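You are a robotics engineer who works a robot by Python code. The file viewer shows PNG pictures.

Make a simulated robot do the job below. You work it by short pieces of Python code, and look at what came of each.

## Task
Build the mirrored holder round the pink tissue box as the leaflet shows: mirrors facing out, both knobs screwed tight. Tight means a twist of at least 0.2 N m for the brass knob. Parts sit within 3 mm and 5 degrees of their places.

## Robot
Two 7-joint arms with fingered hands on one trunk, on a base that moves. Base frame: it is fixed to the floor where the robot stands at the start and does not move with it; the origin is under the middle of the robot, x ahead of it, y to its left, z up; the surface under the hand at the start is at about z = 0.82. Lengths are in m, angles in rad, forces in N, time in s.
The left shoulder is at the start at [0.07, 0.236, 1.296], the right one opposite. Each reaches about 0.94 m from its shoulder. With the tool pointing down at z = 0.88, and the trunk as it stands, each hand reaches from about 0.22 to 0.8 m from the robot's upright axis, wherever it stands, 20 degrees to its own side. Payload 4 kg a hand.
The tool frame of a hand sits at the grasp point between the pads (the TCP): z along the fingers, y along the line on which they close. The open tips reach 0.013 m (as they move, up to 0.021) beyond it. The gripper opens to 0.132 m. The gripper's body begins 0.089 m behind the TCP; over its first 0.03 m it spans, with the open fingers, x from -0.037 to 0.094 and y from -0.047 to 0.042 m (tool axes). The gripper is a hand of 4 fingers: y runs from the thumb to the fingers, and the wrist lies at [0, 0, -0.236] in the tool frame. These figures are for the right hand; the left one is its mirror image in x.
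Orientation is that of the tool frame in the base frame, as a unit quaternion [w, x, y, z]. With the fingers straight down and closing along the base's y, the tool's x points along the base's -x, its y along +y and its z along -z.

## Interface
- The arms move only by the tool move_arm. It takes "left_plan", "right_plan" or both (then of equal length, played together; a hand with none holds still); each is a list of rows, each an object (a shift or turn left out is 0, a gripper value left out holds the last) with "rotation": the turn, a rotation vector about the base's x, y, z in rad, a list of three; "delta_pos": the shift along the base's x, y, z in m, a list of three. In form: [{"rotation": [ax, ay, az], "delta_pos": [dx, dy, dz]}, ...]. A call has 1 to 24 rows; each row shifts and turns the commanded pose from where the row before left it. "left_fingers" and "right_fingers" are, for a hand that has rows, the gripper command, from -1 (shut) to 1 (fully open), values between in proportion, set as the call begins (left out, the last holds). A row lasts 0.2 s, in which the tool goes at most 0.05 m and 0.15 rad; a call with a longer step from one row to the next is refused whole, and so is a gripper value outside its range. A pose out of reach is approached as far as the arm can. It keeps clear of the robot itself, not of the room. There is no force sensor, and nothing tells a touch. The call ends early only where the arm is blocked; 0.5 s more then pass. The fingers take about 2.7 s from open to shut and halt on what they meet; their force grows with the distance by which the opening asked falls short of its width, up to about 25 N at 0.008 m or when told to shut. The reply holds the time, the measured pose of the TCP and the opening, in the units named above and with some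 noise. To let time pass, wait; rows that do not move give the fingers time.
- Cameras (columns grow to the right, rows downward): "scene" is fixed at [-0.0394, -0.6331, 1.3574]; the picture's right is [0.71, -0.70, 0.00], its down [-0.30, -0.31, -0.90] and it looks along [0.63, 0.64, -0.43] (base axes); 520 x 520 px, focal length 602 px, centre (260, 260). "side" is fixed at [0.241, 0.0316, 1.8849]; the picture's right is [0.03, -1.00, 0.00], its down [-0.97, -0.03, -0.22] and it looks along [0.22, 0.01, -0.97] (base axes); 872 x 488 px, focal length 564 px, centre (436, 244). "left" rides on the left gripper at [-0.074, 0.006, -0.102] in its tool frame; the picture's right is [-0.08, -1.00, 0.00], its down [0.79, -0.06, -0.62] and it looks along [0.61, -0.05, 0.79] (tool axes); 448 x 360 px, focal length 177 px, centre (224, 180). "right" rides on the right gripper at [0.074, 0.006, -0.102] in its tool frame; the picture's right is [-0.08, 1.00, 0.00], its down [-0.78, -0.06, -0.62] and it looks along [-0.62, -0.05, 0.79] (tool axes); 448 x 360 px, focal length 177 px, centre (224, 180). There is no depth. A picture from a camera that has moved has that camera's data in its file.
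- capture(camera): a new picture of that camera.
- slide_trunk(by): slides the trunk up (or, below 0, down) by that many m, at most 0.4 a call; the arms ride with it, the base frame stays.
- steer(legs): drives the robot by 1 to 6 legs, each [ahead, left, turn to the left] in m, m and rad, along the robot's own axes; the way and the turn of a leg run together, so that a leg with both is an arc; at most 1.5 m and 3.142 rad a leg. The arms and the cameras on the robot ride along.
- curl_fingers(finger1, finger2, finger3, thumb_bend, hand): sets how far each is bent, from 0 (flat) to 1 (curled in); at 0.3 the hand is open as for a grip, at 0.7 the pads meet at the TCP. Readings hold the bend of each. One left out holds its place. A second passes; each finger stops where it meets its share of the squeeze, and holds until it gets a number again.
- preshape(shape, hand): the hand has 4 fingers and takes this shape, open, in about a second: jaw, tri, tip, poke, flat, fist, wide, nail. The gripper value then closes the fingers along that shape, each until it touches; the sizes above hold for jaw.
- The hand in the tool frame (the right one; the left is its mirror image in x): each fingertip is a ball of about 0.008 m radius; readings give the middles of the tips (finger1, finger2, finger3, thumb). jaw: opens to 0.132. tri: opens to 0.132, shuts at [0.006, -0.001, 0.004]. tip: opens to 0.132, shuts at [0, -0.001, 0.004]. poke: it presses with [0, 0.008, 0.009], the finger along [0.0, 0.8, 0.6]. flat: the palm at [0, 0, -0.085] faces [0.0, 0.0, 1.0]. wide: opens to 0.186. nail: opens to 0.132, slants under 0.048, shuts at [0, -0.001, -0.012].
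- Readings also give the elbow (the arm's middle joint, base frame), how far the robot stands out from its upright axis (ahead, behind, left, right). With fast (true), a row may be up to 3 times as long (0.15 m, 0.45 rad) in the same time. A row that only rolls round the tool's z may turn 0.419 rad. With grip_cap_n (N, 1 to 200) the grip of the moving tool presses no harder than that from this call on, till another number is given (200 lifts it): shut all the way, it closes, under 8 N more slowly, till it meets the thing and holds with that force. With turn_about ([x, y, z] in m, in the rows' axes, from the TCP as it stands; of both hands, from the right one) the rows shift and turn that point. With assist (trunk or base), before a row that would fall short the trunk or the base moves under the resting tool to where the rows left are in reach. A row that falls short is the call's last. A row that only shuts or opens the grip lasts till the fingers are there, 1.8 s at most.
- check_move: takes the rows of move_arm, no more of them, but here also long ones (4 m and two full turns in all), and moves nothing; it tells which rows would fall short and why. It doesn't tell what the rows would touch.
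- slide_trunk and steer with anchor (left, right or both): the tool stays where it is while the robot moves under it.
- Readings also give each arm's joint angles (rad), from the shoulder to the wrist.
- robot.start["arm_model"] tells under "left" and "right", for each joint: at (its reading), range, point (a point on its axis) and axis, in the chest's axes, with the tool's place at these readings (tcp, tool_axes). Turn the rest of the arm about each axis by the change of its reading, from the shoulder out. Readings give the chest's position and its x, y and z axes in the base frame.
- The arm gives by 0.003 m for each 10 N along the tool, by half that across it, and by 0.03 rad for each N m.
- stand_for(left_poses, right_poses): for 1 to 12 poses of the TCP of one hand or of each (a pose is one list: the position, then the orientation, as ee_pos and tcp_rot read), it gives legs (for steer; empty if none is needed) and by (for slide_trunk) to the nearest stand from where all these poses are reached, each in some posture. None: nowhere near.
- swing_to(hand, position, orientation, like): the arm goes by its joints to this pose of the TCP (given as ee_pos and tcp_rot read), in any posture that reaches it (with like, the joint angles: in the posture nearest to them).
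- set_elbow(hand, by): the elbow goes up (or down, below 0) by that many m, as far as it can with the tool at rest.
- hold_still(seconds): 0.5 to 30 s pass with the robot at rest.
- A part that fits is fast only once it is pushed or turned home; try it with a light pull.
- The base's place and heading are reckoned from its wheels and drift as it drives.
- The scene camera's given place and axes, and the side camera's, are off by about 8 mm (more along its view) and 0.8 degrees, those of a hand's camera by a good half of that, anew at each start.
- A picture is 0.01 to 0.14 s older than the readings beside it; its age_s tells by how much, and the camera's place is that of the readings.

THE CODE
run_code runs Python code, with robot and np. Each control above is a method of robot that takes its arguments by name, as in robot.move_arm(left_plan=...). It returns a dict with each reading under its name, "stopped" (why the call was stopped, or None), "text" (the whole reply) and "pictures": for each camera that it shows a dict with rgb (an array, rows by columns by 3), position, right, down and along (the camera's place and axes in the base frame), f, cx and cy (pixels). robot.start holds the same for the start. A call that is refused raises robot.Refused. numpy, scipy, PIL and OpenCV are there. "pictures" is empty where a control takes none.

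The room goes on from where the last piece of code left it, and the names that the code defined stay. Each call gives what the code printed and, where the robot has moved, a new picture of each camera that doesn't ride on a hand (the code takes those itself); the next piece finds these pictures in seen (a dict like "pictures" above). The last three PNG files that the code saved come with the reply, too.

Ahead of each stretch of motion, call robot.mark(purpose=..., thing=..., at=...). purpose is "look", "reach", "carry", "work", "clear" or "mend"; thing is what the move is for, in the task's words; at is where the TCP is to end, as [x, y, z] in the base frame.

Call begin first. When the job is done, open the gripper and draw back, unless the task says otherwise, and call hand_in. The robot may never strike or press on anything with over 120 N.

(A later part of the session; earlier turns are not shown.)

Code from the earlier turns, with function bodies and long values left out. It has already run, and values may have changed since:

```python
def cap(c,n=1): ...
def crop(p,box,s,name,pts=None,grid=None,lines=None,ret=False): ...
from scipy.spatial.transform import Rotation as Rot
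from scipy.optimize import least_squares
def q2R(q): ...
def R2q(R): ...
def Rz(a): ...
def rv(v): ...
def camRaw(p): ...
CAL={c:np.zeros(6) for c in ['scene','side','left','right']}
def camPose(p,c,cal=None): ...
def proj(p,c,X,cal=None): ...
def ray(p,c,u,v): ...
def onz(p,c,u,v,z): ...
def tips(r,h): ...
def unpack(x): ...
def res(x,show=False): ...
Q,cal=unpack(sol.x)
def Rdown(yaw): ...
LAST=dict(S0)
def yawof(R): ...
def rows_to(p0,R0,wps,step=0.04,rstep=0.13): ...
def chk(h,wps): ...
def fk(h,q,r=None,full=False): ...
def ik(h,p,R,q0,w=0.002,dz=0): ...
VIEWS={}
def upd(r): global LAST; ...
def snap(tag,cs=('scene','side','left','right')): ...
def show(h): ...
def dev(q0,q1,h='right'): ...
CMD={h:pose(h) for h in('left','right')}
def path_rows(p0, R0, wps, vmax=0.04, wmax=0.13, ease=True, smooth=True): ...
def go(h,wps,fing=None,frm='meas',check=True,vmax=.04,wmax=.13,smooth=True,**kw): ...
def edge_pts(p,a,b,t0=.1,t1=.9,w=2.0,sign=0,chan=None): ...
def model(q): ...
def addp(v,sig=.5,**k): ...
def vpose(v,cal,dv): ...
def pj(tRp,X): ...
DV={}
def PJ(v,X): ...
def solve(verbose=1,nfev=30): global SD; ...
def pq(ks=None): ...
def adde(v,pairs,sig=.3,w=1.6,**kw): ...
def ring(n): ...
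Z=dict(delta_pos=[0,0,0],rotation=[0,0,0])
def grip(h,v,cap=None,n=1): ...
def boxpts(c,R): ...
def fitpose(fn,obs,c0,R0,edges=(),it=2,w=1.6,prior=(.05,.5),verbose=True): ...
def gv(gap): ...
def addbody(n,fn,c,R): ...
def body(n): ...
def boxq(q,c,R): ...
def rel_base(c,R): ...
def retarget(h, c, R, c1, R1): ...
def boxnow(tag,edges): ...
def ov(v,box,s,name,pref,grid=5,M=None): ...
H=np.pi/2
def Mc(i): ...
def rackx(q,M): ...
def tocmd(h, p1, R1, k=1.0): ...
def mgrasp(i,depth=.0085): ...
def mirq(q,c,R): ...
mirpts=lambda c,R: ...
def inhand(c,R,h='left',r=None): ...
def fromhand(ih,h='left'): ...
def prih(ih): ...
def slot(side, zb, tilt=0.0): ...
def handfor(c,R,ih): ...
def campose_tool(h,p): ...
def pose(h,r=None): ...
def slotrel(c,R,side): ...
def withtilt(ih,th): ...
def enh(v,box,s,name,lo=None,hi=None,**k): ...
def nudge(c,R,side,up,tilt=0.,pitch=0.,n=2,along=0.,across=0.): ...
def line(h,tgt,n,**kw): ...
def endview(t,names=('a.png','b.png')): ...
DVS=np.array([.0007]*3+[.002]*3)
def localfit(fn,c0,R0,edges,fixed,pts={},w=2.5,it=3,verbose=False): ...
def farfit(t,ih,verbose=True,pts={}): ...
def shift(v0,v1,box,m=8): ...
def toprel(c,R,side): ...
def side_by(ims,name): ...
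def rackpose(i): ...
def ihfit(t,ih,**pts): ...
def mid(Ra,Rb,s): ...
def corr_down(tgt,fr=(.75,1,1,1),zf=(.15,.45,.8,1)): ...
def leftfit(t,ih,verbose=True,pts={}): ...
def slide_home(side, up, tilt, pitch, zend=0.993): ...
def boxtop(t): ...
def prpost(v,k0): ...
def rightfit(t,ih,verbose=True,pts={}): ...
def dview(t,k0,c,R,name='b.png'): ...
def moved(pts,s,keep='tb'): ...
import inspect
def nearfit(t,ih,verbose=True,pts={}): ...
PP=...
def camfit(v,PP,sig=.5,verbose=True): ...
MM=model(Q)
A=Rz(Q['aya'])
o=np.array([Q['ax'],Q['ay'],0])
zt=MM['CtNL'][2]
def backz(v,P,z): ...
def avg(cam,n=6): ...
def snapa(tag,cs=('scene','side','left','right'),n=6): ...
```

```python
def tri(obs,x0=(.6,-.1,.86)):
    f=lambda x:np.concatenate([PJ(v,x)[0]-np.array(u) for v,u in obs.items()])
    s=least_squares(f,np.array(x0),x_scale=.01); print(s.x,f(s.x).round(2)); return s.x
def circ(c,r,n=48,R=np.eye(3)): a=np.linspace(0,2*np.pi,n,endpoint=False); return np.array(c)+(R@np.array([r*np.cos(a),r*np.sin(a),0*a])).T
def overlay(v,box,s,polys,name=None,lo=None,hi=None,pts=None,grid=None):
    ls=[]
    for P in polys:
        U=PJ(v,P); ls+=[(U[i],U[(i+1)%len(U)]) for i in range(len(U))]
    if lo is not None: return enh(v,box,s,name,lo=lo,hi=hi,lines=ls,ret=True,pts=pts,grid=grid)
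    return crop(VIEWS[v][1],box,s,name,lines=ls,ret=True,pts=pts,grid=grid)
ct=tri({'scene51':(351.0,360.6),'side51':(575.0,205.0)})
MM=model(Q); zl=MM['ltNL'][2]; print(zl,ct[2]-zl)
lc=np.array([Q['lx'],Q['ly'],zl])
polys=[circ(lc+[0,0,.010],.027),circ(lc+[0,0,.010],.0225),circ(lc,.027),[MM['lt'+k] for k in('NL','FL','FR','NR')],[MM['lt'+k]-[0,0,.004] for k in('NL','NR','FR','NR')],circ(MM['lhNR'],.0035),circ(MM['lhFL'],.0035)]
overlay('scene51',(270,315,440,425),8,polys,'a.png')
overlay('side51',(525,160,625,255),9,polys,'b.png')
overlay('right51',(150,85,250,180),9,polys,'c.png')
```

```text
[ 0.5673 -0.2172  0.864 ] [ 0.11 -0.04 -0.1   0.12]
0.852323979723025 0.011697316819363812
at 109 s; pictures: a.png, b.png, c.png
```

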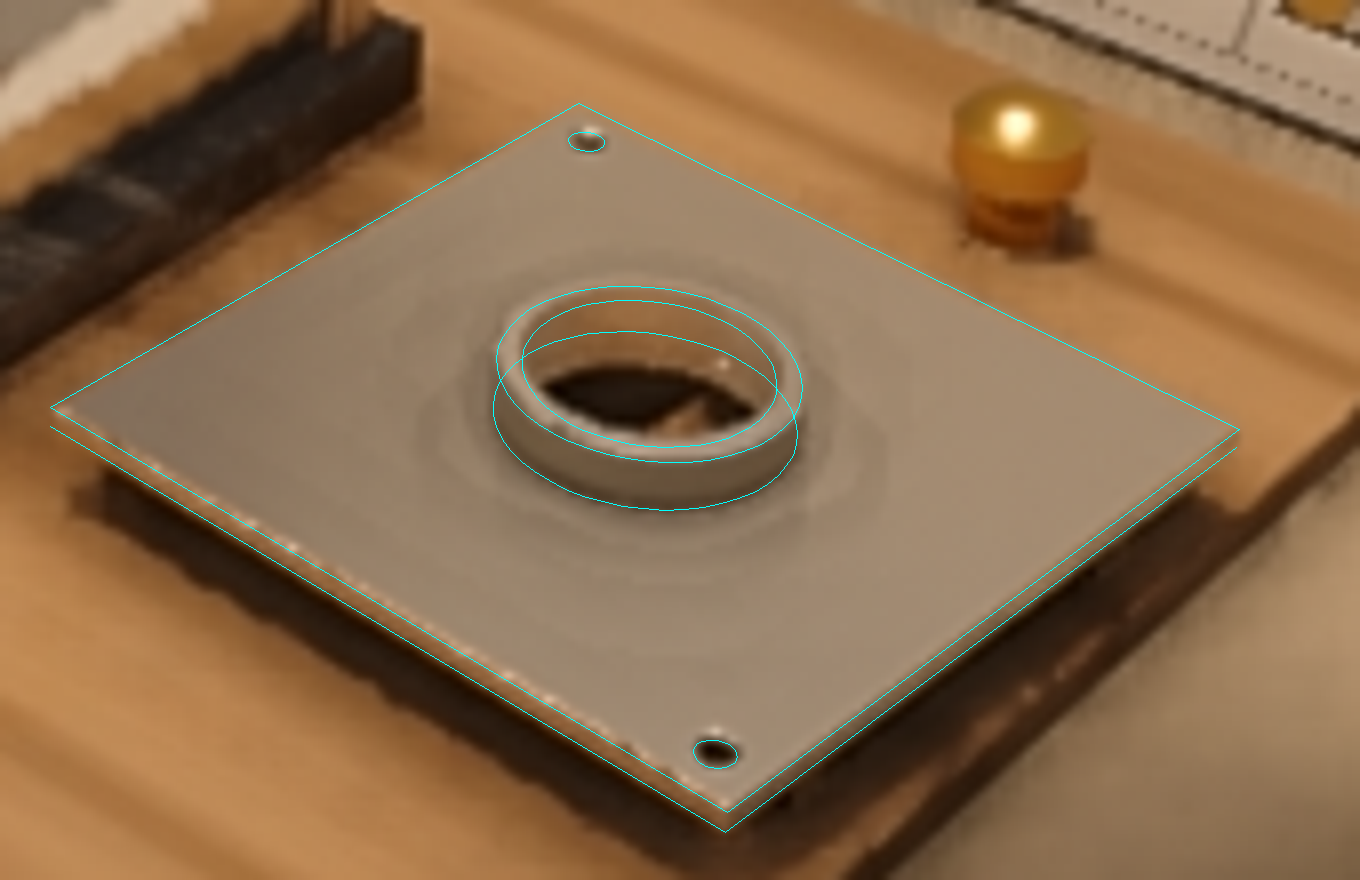

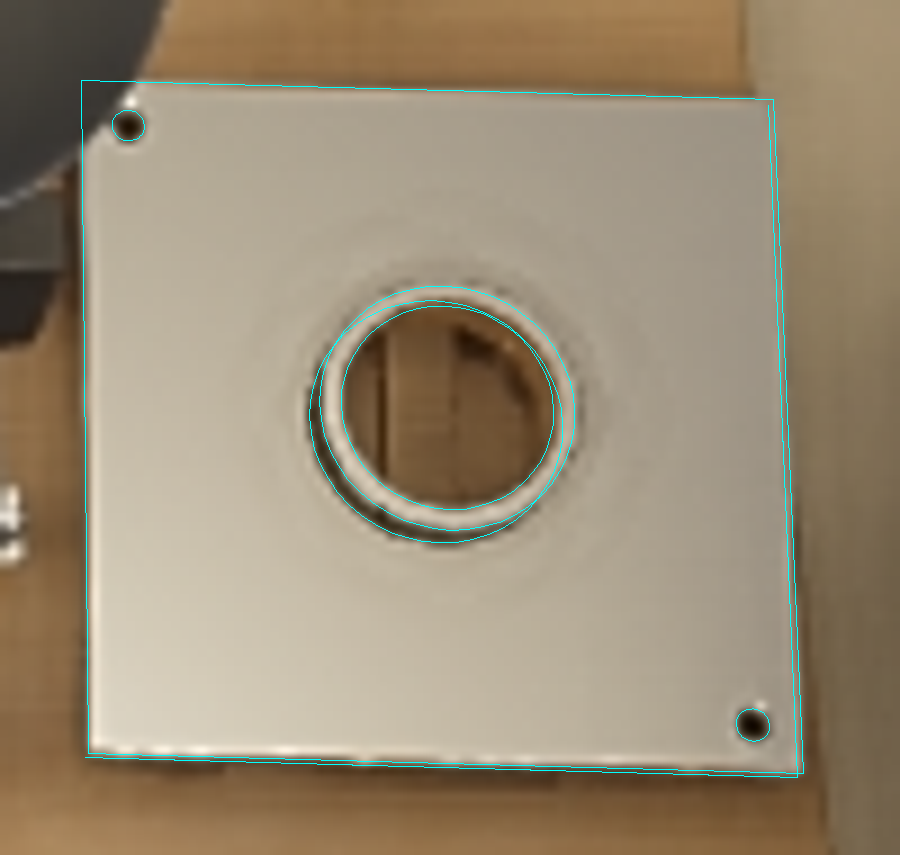

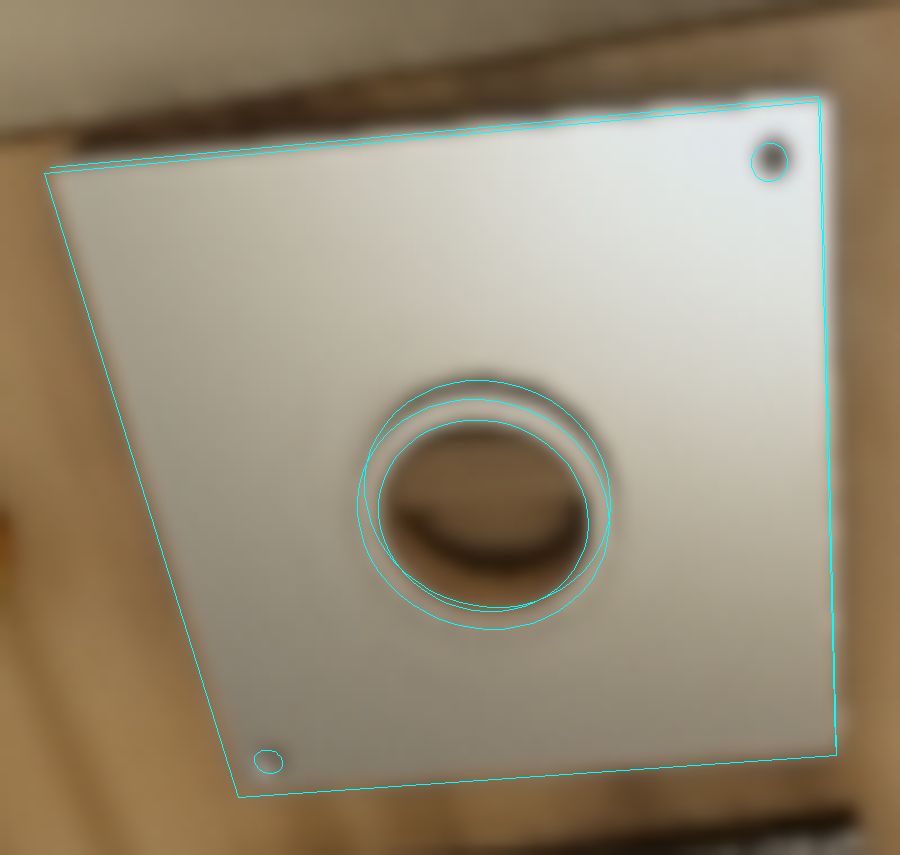

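```python
seenrows=set()
for k,(c,p,r) in VIEWS.items():
    if c!='left': continue
    for h in('left','right'):
        try: key=(h,round(r[h+'_finger_gap']*500))
        except Exception: continue
        if key in seenrows: continue
        seenrows.add(key); print(k,h,r[h+'_finger_gap'],r.get(h+'_bend'),r.get(h+'_fingertips'))
print(LAST['text'])
print(robot.start['arm_model']['right'])
```

```text
left0 left 0.1319 [0.3, 0.3, 0.3, 0.3] [[-0.0231, 0.0742, 0.0047], [0.0003, 0.0743, 0.0054], [0.0235, 0.074, 0.0048], [0.0, -0.0767, 0.0041]]
left0 right 0.1317 [0.3, 0.3, 0.3, 0.3] [[0.023, 0.0741, 0.0051], [0.0, 0.0742, 0.0053], [-0.0229, 0.0742, 0.0043], [0.0002, -0.0756, 0.0038]]
left3 left 0.1155 [0.42, 0.41, 0.37, 0.31] [[-0.0233, 0.0542, 0.0047], [-0.0002, 0.0548, 0.004], [0.0235, 0.0633, 0.0051], [0.0008, -0.0762, 0.003]]
left5 left 0.1251 [0.33, 0.33, 0.33, 0.32] [[-0.0239, 0.0677, 0.0049], [0.0004, 0.0692, 0.0068], [0.023, 0.07, 0.0053], [0.0004, -0.0703, 0.0052]]
left6 left 0.1077 [0.38, 0.38, 0.38, 0.37] [[-0.0238, 0.0598, 0.0044], [-0.0002, 0.0616, 0.006], [0.0223, 0.0603, 0.0058], [-0.0001, -0.0642, 0.0037]]
left7 left 0.1067 [0.39, 0.38, 0.38, 0.37] [[-0.0238, 0.0598, 0.0044], [0.0013, 0.0596, 0.0048], [0.0223, 0.0603, 0.0058], [0.0004, -0.065, 0.0048]]
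left11 left 0.125 [0.32, 0.32, 0.32, 0.32] [[-0.0229, 0.0711, 0.0053], [0.0003, 0.0711, 0.005], [0.0233, 0.071, 0.005], [-0.0001, -0.0725, 0.0041]]
left12 left 0.0306 [0.61, 0.61, 0.61, 0.61] [[-0.0226, 0.023, 0.0051], [0.0005, 0.023, 0.0054], [0.0231, 0.0225, 0.0043], [0.0009, -0.0254, 0.0041]]
left13 left 0.0208 [0.64, 0.64, 0.64, 0.65] [[-0.0229, 0.018, 0.0053], [0.0004, 0.0184, 0.0053], [0.0233, 0.0188, 0.0052], [0.0002, -0.0156, 0.0024]]
left14 left 0.0 [0.7, 0.7, 0.7, 0.7] [[-0.0232, 0.0087, 0.0049], [-0.0003, 0.0073, 0.005], [0.023, 0.0079, 0.0049], [-0.0004, -0.0101, 0.0044]]
left26 left 0.0232 [0.63, 0.63, 0.63, 0.63] [[-0.0226, 0.0201, 0.0045], [-0.0003, 0.0205, 0.0062], [0.0231, 0.0201, 0.0057], [-0.0004, -0.0207, 0.0026]]
left29 left 0.0011 [0.7, 0.71, 0.71, 0.69] [[-0.0226, 0.0069, 0.0053], [0.001, 0.0056, 0.0055], [0.0235, 0.0061, 0.0049], [-0.0005, -0.01, 0.0027]]
left35 left 0.026 [0.64, 0.64, 0.64, 0.6] [[-0.0232, 0.0181, 0.0054], [-0.0003, 0.0185, 0.0051], [0.023, 0.0182, 0.0049], [0.0001, -0.0247, 0.0036]]
left43 left 0.0143 [0.66, 0.66, 0.66, 0.65] [[-0.0235, 0.0153, 0.0051], [-0.0002, 0.0142, 0.0051], [0.0233, 0.0154, 0.0048], [0.0006, -0.017, 0.0028]]
clock: 108.8
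left_ee_pos: [0.4936, -0.0381, 0.9952]
left_tcp_rot: [0.038, 0.727, -0.685, -0.039]
left_finger_gap: 0.0145
left_shape: jaw
left_bend: [0.66, 0.66, 0.66, 0.66]
left_fingertips: [[-0.023, 0.0147, 0.0052], [-0.0008, 0.015, 0.0054], [0.0229, 0.0157, 0.0055], [-0.0001, -0.0165, 0.0027]]
left_joint angles: [1.97, -0.003, -2.089, 1.546, -1.059, 0.517, 0.042]
left_elbow: [0.3974, 0.2091, 1.4195]
right_ee_pos: [0.5205, -0.3004, 1.0795]
right_tcp_rot: [0.003, -0.706, 0.708, 0.002]
right_finger_gap: 0.1317
right_shape: jaw
right_bend: [0.3, 0.3, 0.3, 0.3]
right_fingertips: [[0.023, 0.0741, 0.0051], [0.0, 0.0742, 0.0053], [-0.0229, 0.0742, 0.0043], [0.0002, -0.0756, 0.0038]]
right_joint angles: [2.37, 0.73, -2.426, 1.868, -1.148, 0.464, -0.581]
right_elbow: [0.2752, -0.4534, 1.4765]
left joints allow a turn about the tool's z of: [3.316, -3.142]
trunk travel left (down, up): [-0.775, 0.165]
robot x, y, heading: [-0.0011, -0.0025, 0.004]
stands out: [0.607, 0.288, 0.303, 0.538]
chest position: [0.004, -0.0021, 1.297]
chest axes: [[1.0, 0.0, -0.0038], [0.0, 1.0, 0.0014], [0.0038, -0.0014, 1.0]]
{'at': [-0.47246, 2.55534, 0.77911, 2.13035, -1.05994, 0.6929, 1.36415], 'range': [[-1.15192, 2.96706], [-0.40143, 2.56563], [-2.56563, 2.56563], [0.03491, 2.51327], [-1.46608, 1.46608], [-2.00713, 2.00713], [-3.00197, 3.00197]], 'point': [[0.0658, -0.1625, 0.0005], [0.0658, -0.2358, 0.0004], [0.1051, -0.2934, 0.0779], [0.2222, -0.4096, 0.2593], [0.3821, -0.1933, 0.1749], [0.4315, -0.2036, 0.1148], [0.4318, -0.2035, 0.0598]], 'axis': [[0.0, -1.0, -0.0002], [-0.8919, -0.0001, 0.4523], [0.3768, -0.5533, 0.7429], [-0.4486, 0.5926, 0.669], [0.7495, -0.1583, 0.6428], [0.2053, 0.9787, 0.0016], [0.0055, 0.0005, -1.0]], 'slides': [False, False, False, False, False, False, False], 'tcp': [0.4328, -0.2034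, -0.1216], 'tool_axes': [[-1.0, 0.0001, -0.0055], [0.0001, 1.0, 0.0005], [0.0055, 0.0005, -1.0]]}
at 109 s; pictures: none, as the robot has not moved
```

```python
kR=tri({'scene51':(397.35,333.0),'side51':(569.0,145.0),'right51':(144.0,146.5)})
print(kR[2]-Q['zb'])
def knobpolys(b,R=np.eye(3),prof=((0,.009),(.003,.009),(.0125,.0128),(.020,.0128),(.0245,.004))):
    return [circ(np.array(b)+R[:,2]*z,r,R=R,n=32) for z,r in prof]
bR=np.array([kR[0],kR[1],Q['zb']])
kL=backz('side44',(408.7,146.3),kR[2])[0]; print(kL); bL=np.array([kL[0],kL[1],Q['zb']])
side_by([overlay('scene51',(382,318,414,352),20,knobpolys(bR)),overlay('right51',(130,130,160,162),20,knobpolys(bR))],'a.png')
side_by([overlay('side51',(555,132,583,160),24,knobpolys(bR)),overlay('side45',(395,132,423,160),24,knobpolys(bL))],'b.png')
for k,(c,p,r) in VIEWS.items():
    if c in('left',):
        t,R,_=vpose(k,CAL,DV); d=R.T@(kL-t); u=PJ(k,kL)[0]; d2=R.T@(kR-t); u2=PJ(k,kR)[0]
        if d[2]>0 and 0<u[0]<448 and 0<u[1]<360 and d[2]<.24: print(k,'L',u.round(),d[2].round(3))
        if d2[2]>0 and 0<u2[0]<448 and 0<u2[1]<360 and d2[2]<.28: print(k,'R',u2.round(),d2[2].round(3))
```

```text
[ 0.6936 -0.2121  0.8521] [ 0.36  0.5   0.15  0.65 -0.53  1.14]
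0.01795085943746444
[0.6833 0.1048 0.8521]
left9 R [364.  10.] 0.266
left29 R [411.  16.] 0.276
left30 R [420.  13.] 0.262
left31 R [420.  15.] 0.261
left32 R [421.  18.] 0.261
left33 R [426.  16.] 0.256
at 109 s; pictures: a.png, b.png
```

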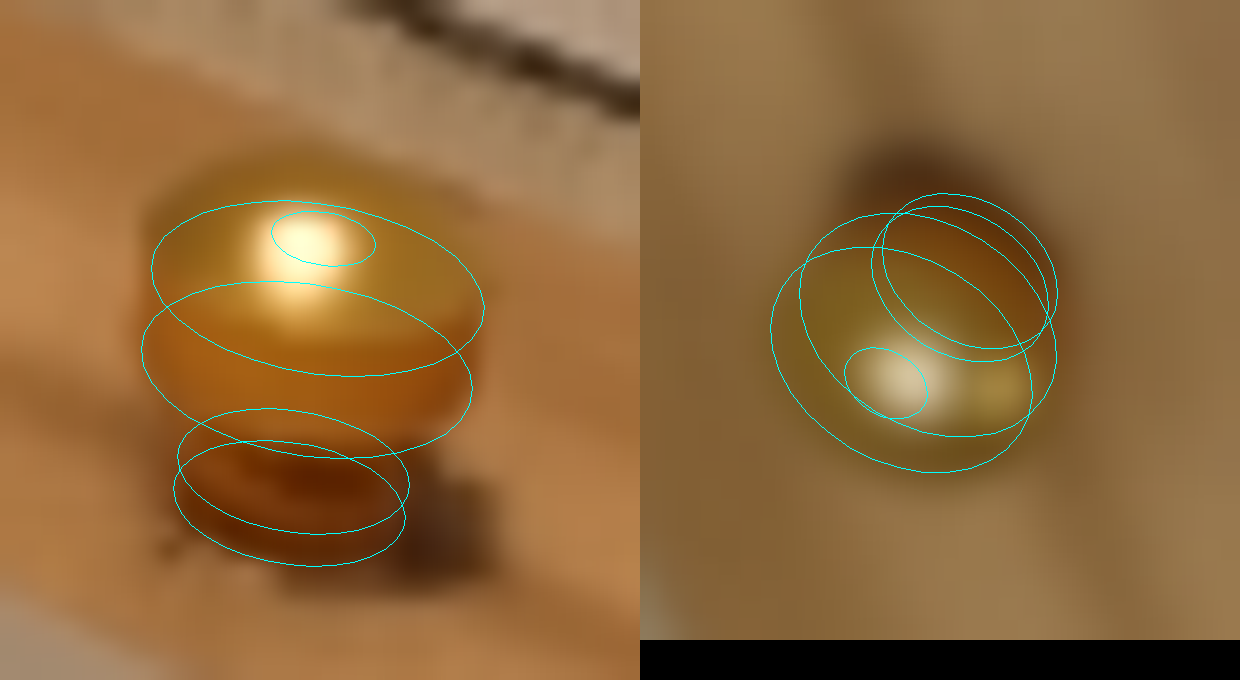

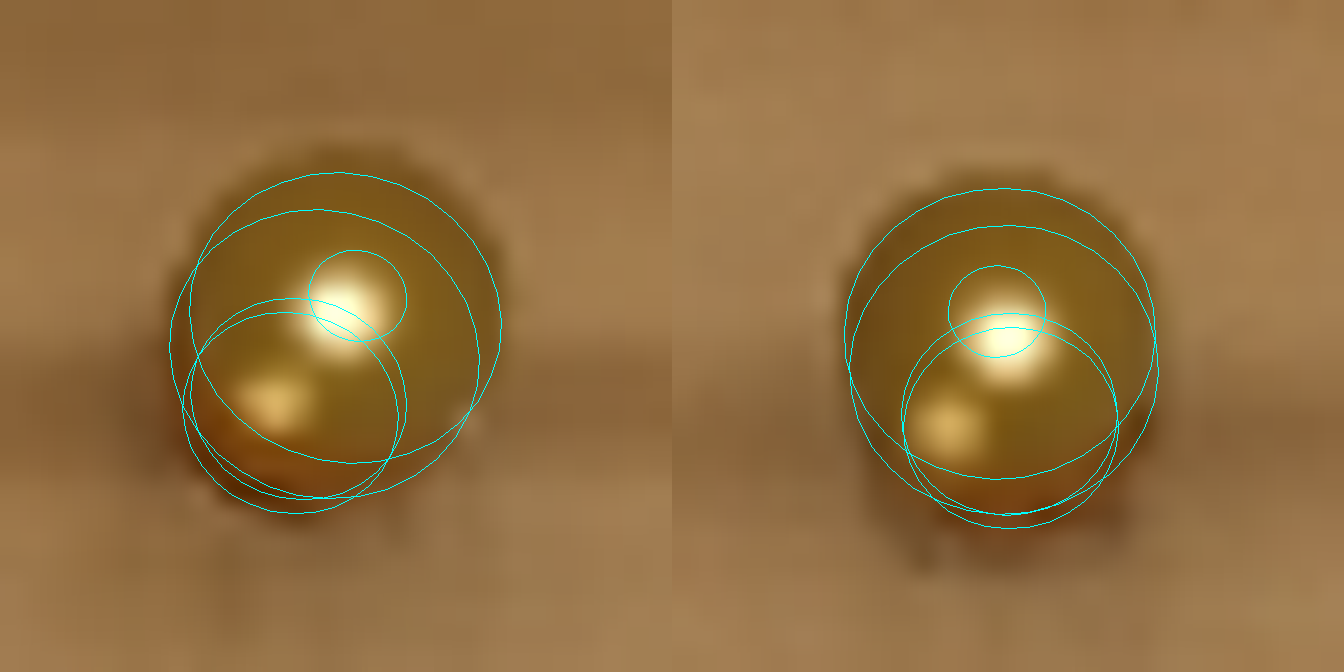

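```python
a=tri({'scene51':(489,349),'side51':(614,108)},(.76,-.3,.82))
b=tri({'scene51':(464,300),'side51':(592,82)},(.76,-.3,.86))
print(backz('side45',(412,113),a[2]))
crop(VIEWS['side45'][1],(390,0,660,130),4,'a.png',grid=20)
p,R0=CMD['left']; Rk=Rdown(H)
above=np.array([kL[0],kL[1],.97])
wps=[(p+[0,0,.042],R0),(np.array([.56,.04,1.055]),mid(R0,Rk,.4)),(np.array([.655,.1,1.03]),Rk),(above,Rk)]
print(robot.check_move(left_plan=path_rows(p,R0,wps+[(np.array([kL[0],kL[1],.857]),Rk)],.045,.13))['text'])
```

```text
[ 0.7938 -0.3159  0.8264] [-1.55  0.76  1.53 -1.53]
[ 0.8165 -0.2534  0.8822] [-0.02  0.01  0.02 -0.02]
[[0.7675 0.1026 0.8264]]
every row is in reach
left fingertips at the last pose, as now bent (base frame): [[0.666, 0.129, 0.854], [0.666, 0.106, 0.854], [0.666, 0.083, 0.854], [0.698, 0.106, 0.856]]
at 109 s; pictures: scene, side, a.png
```

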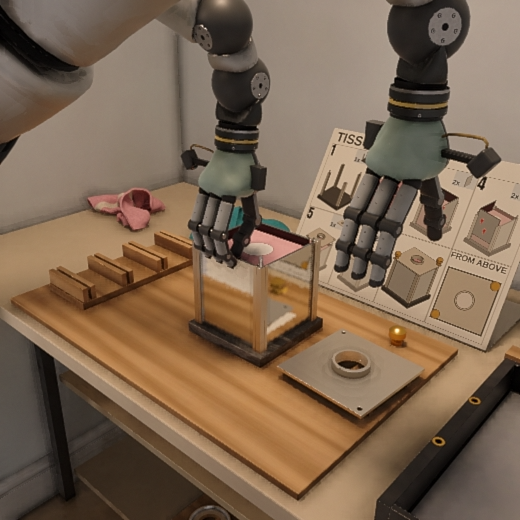

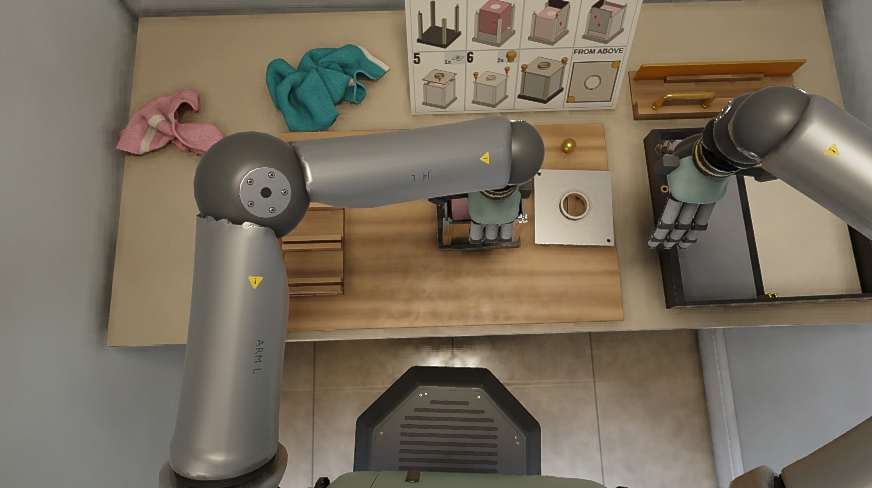

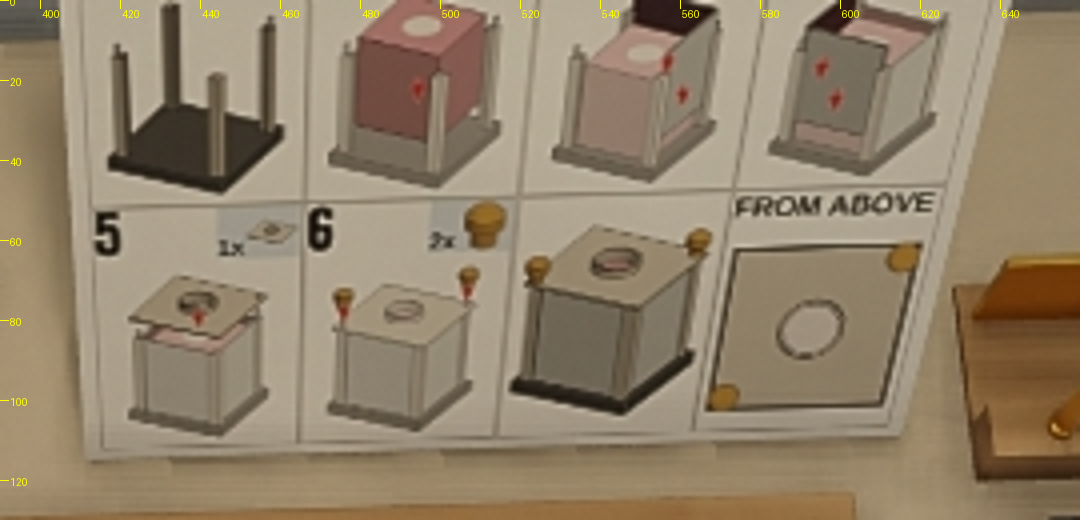

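```python
above=np.array([kL[0],kL[1],.955])
wps=[(p+[0,0,.042],R0),(np.array([.56,.04,1.055]),mid(R0,Rk,.4)),(np.array([.655,.1,1.025]),Rk),(above,Rk)]
robot.mark(purpose='reach',thing='left brass knob',at=[kL[0],kL[1],.857])
r=go('left',wps,frm='cmd',vmax=.045)
r=upd(robot.preshape(shape='tip',hand='left')); print(r['left_fingertips'],r['left_bend'],r['left_finger_gap'])
snapa('52')
crop(VIEWS['left52'][1],(0,0,448,360),2.5,'a.png',grid=40)
u=PJ('left52',kL)[0]; print(u); box=(int(u[0])-22,int(u[1])-24,int(u[0])+22,int(u[1])+20)
side_by([crop(VIEWS['left52'][1],box,15,None,grid=4,ret=True),overlay('left52',box,15,knobpolys(bL))],'b.png')
```

```text
10 rows; err mm [-1.4164  0.1119  1.1689] mrad [4.378  1.6957 1.7966]
left [0.6819 0.105  0.9562] yaw 1.5726 z [-0.0017  0.0044 -1.    ] gap 0.0145 q [1.766, 0.035, -2.264, 0.881, -1.133, 0.572, -0.661] t 111.3 stopped None
[[-0.0219, 0.0984, -0.0079], [0.0001, 0.073, 0.0067], [0.0226, 0.098, -0.0087], [0.0006, -0.071, 0.0055]] [0.05, 0.31, 0.07, 0.31] 0.1319
[226.8026 119.0992]
at 112 s; pictures: scene, side, a.png, b.png
```

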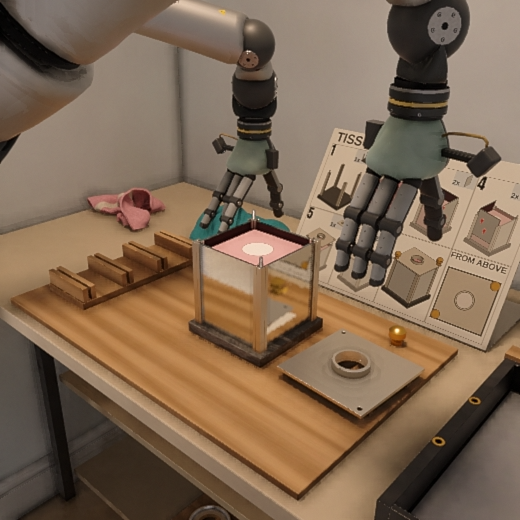

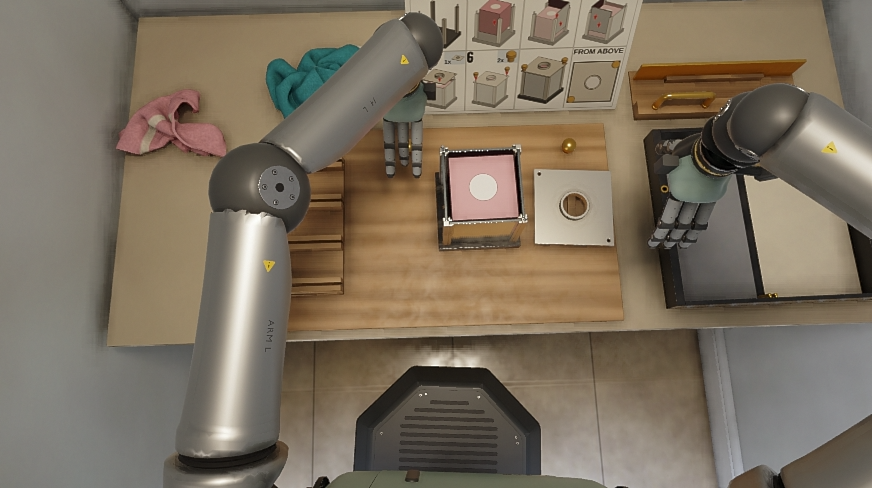

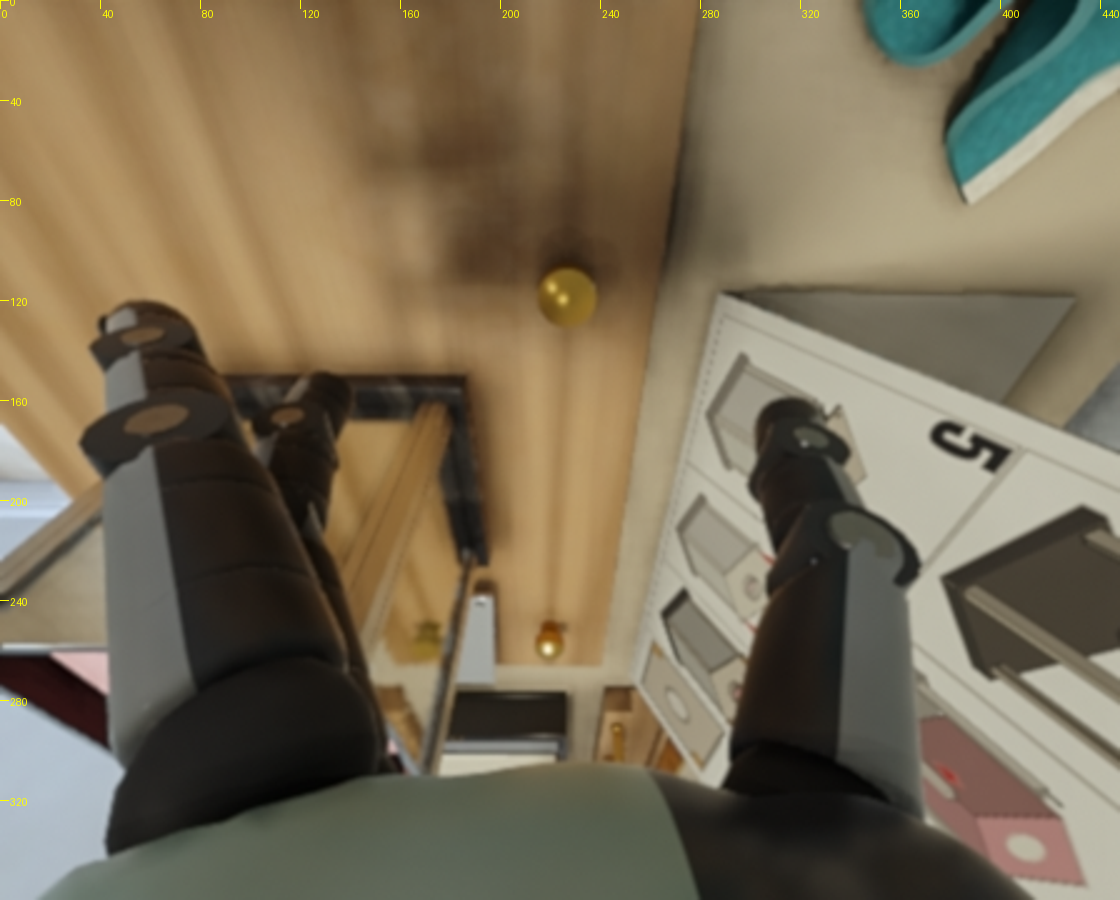

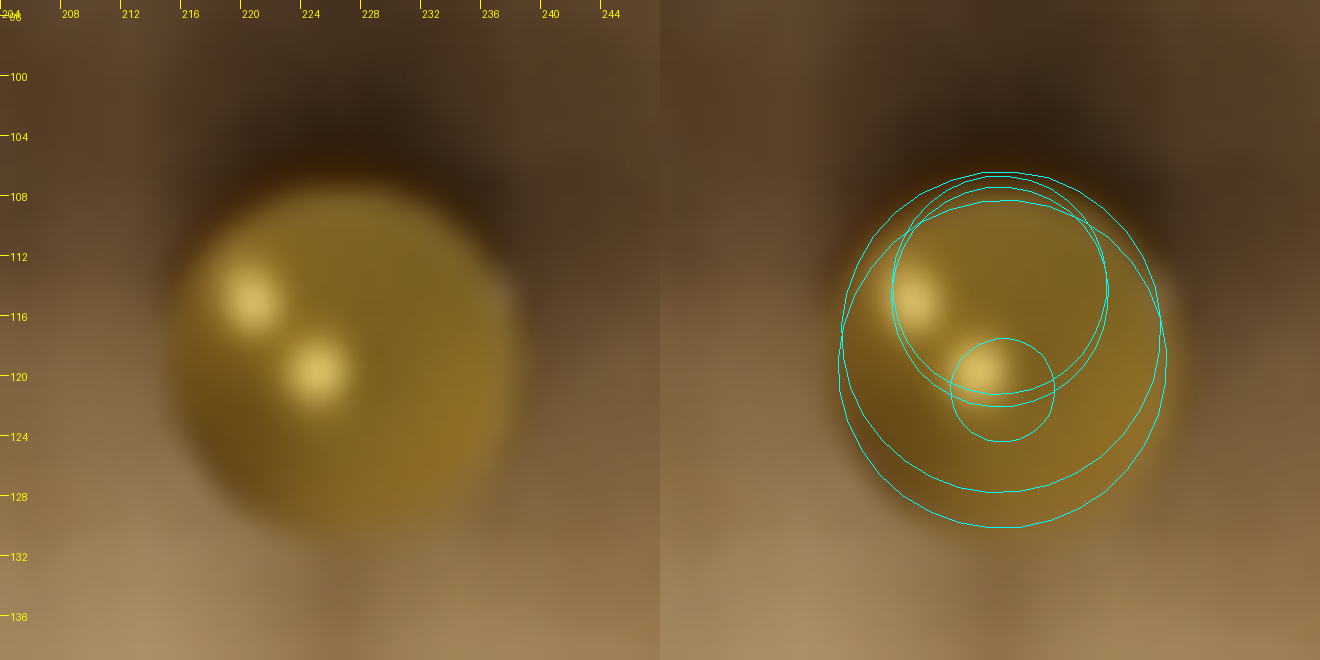

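```python
KP=((0,.009),(.003,.009),(.015,.0135),(.0235,.0135),(.0265,.008),(.0278,.002))
bR=np.array([.6932,-.2118,Q['zb']])
side_by([overlay('scene52',(382,318,414,352),20,knobpolys(bR,prof=KP)),enh('scene52',(382,318,414,352),20,None,ret=True)],'a.png')
u=PJ('left52',kR)[0]; box=(int(u[0])-12,int(u[1])-14,int(u[0])+12,int(u[1])+12)
side_by([overlay('left52',box,26,knobpolys(bR,prof=KP)),enh('left52',box,26,None,ret=True)],'b.png')
side_by([enh('side52',(480,46,524,66),16,None,ret=True),enh('left52',(40,80,41,81),1,None,lo=0,hi=255,ret=True),enh('left43',(200,256,228,280),16,None,ret=True)],'c.png')
```

```text
at 112 s; pictures: a.png, b.png, c.png
```

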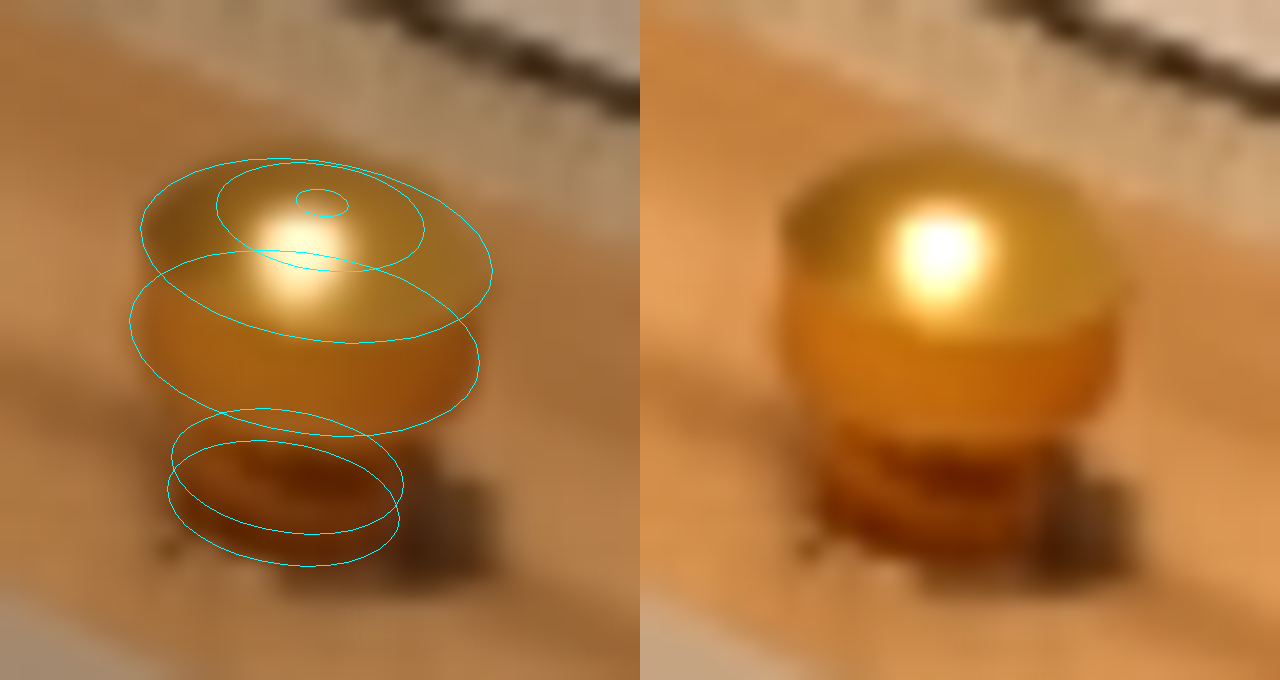

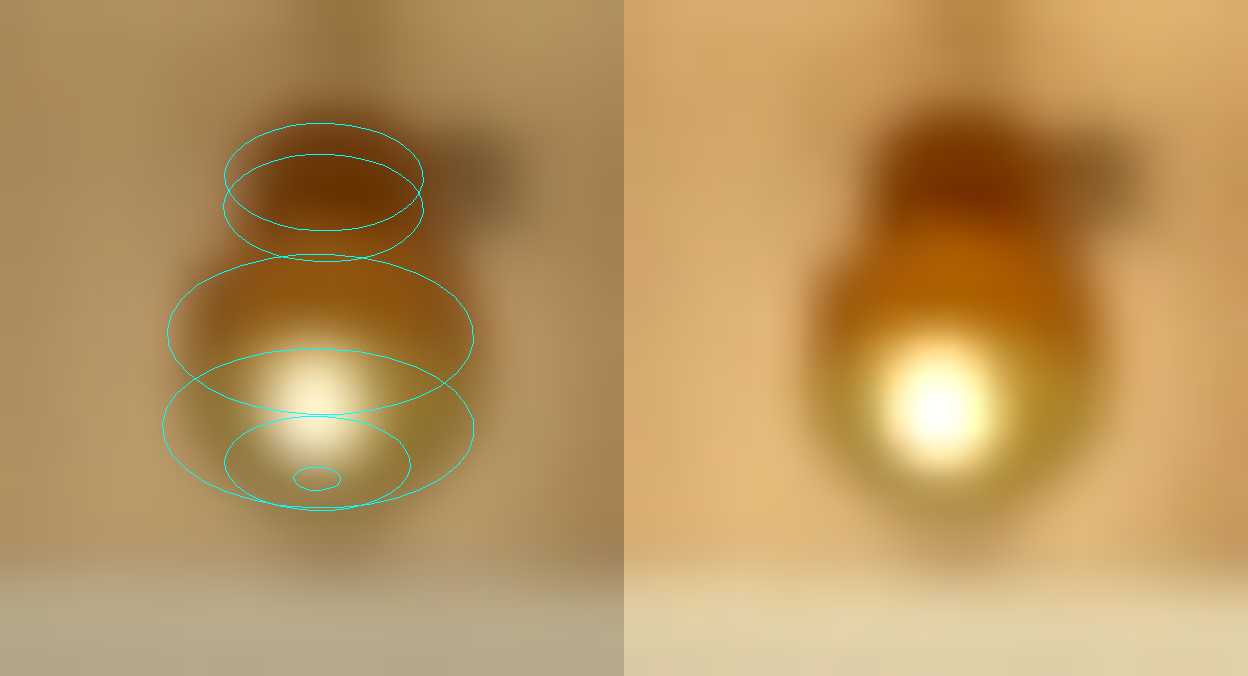

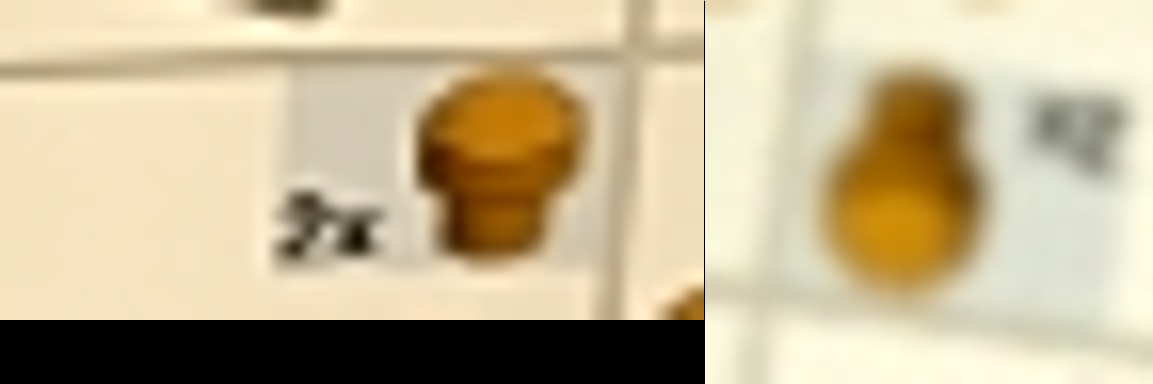

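```python
kL=tri({'left52':(226.8,118.6),'side45':(408.7,146.2)},kL)
k2=backz('left52',(226.8,118.6),.8535)[0]; k3=backz('side45',(408.7,146.2),.8535)[0]; print(k2,k3)
kL=(k2+k3)/2; bL=np.array([kL[0],kL[1],Q['zb']])
def posem(h,n=8):
    P=[pose(h) for _ in range(n)]; return np.mean([p for p,R in P],0),Rot.from_matrix([R for p,R in P]).mean().as_matrix()
pm,Rm=posem('left'); print(pm,LAST['left_ee_pos'],CMD['left'][0])
g=np.array([kL[0]-.001,kL[1],.8577])
off=np.array([-.0014,.0002,.0010])
gt=g-off
r=go('left',[(np.array([gt[0],gt[1],.90]),Rk),(gt+[0,0,.01],Rk),(gt,Rk)],fing=gv(.040),frm='cmd',vmax=.018)
snapa('53')
print(LAST['left_fingertips'],posem('left')[0]-g)
u=PJ('left53',kL)[0]; print(u); box=(int(u[0])-60,int(u[1])-45,int(u[0])+60,int(u[1])+45)
overlay('left53',box,10,knobpolys(bL,prof=KP),'a.png',grid=10)
```

```text
[0.6833 0.1052 0.8516] [ 0.08  0.09 -0.15  0.16]
[0.6832 0.1059 0.8535] [0.6829 0.1048 0.8535]
[0.6815 0.1045 0.9566] [0.6807, 0.1056, 0.9558] [0.6833 0.1048 0.955 ]
7 rows; err mm [-0.5105  1.3456  1.6972] mrad [2.6853 0.9543 0.3219]
left [0.6829 0.1065 0.8584] yaw 1.5711 z [-0.001   0.0027 -1.    ] gap 0.044 q [1.559, -0.028, -2.29, 0.682, -1.056, 0.524, -0.712] t 114.2 stopped None
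[[-0.023, 0.1003, -0.0111], [0.0001, 0.028, 0.0064], [0.0237, 0.1014, -0.0122], [-0.0006, -0.0355, 0.0037]] [0.0009 0.0011 0.0007]
[225.9628 167.0656]
at 114 s; pictures: scene, side, a.png
```

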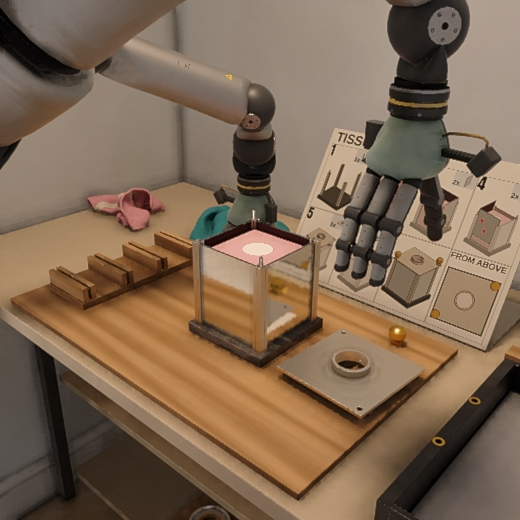

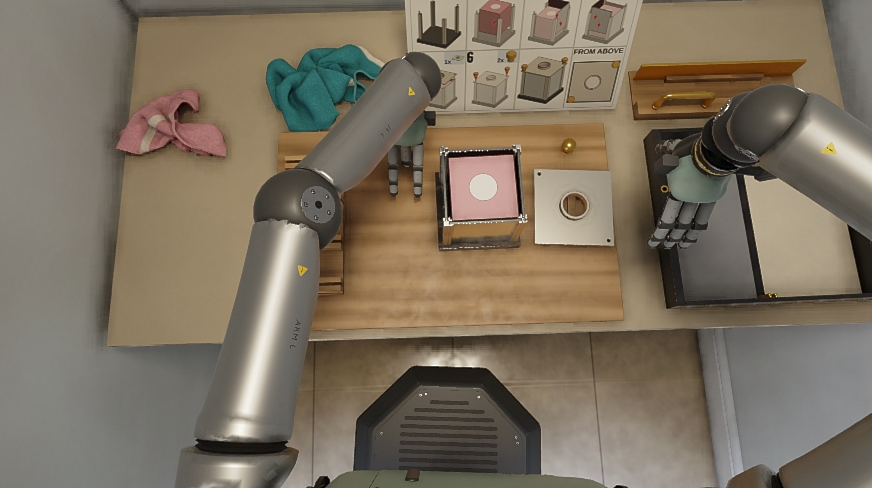

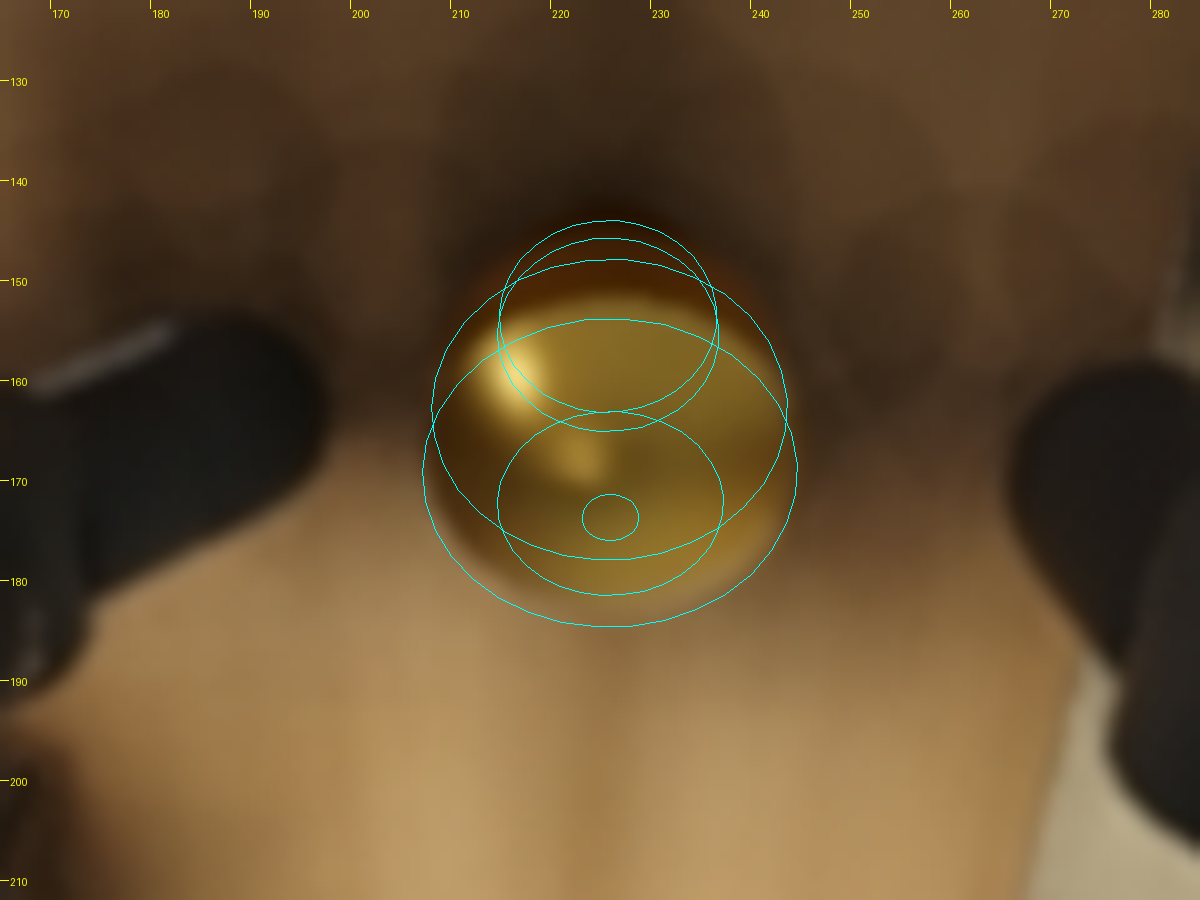

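```python
rs=[robot.capture(camera='left') for _ in range(6)]
print(rs[0].keys()); print(rs[0]['text'])
t,R,p=vpose('left53',CAL,DV); pm,Rm=posem('left')
for nm,x in(('f2',[0,.028,.0064]),('th',[0,-.0355,.0037])): print(nm,PJ('left53',pm+Rm@x), 177*.008/(R.T@(pm+Rm@x-t))[2])
```

```text
dict_keys(['stopped', 'text', 'taken', 'pictures'])
taken
f2 [[187.9895 162.2629]] 10.852864957289297
th [[273.7773 169.6137]] 10.794992957691212
at 114 s; pictures: none, as the robot has not moved
```

```python
snapa('54',('left',))
side_by([crop(VIEWS['left53'][1],(160,120,310,220),4,None,grid=10,ret=True),crop(VIEWS['left54'][1],(160,120,310,220),4,None,grid=10,ret=True)],'a.png')
r=robot.check_move(left_plan=[Z]); print(r['text']); print(r.keys())
crop(VIEWS['left54'][1],(0,0,448,360),2.5,'b.png',grid=40)
```

```text
every row is in reach
left fingertips at the last pose, as now bent (base frame): [[0.581, 0.129, 0.87], [0.654, 0.106, 0.853], [0.58, 0.083, 0.871], [0.717, 0.106, 0.855]]
dict_keys(['stopped', 'text', 'every row is in reach', 'left fingertips at the last pose, as now bent (base frame)', 'pictures'])
at 114 s; pictures: scene, side, a.png, b.png
```

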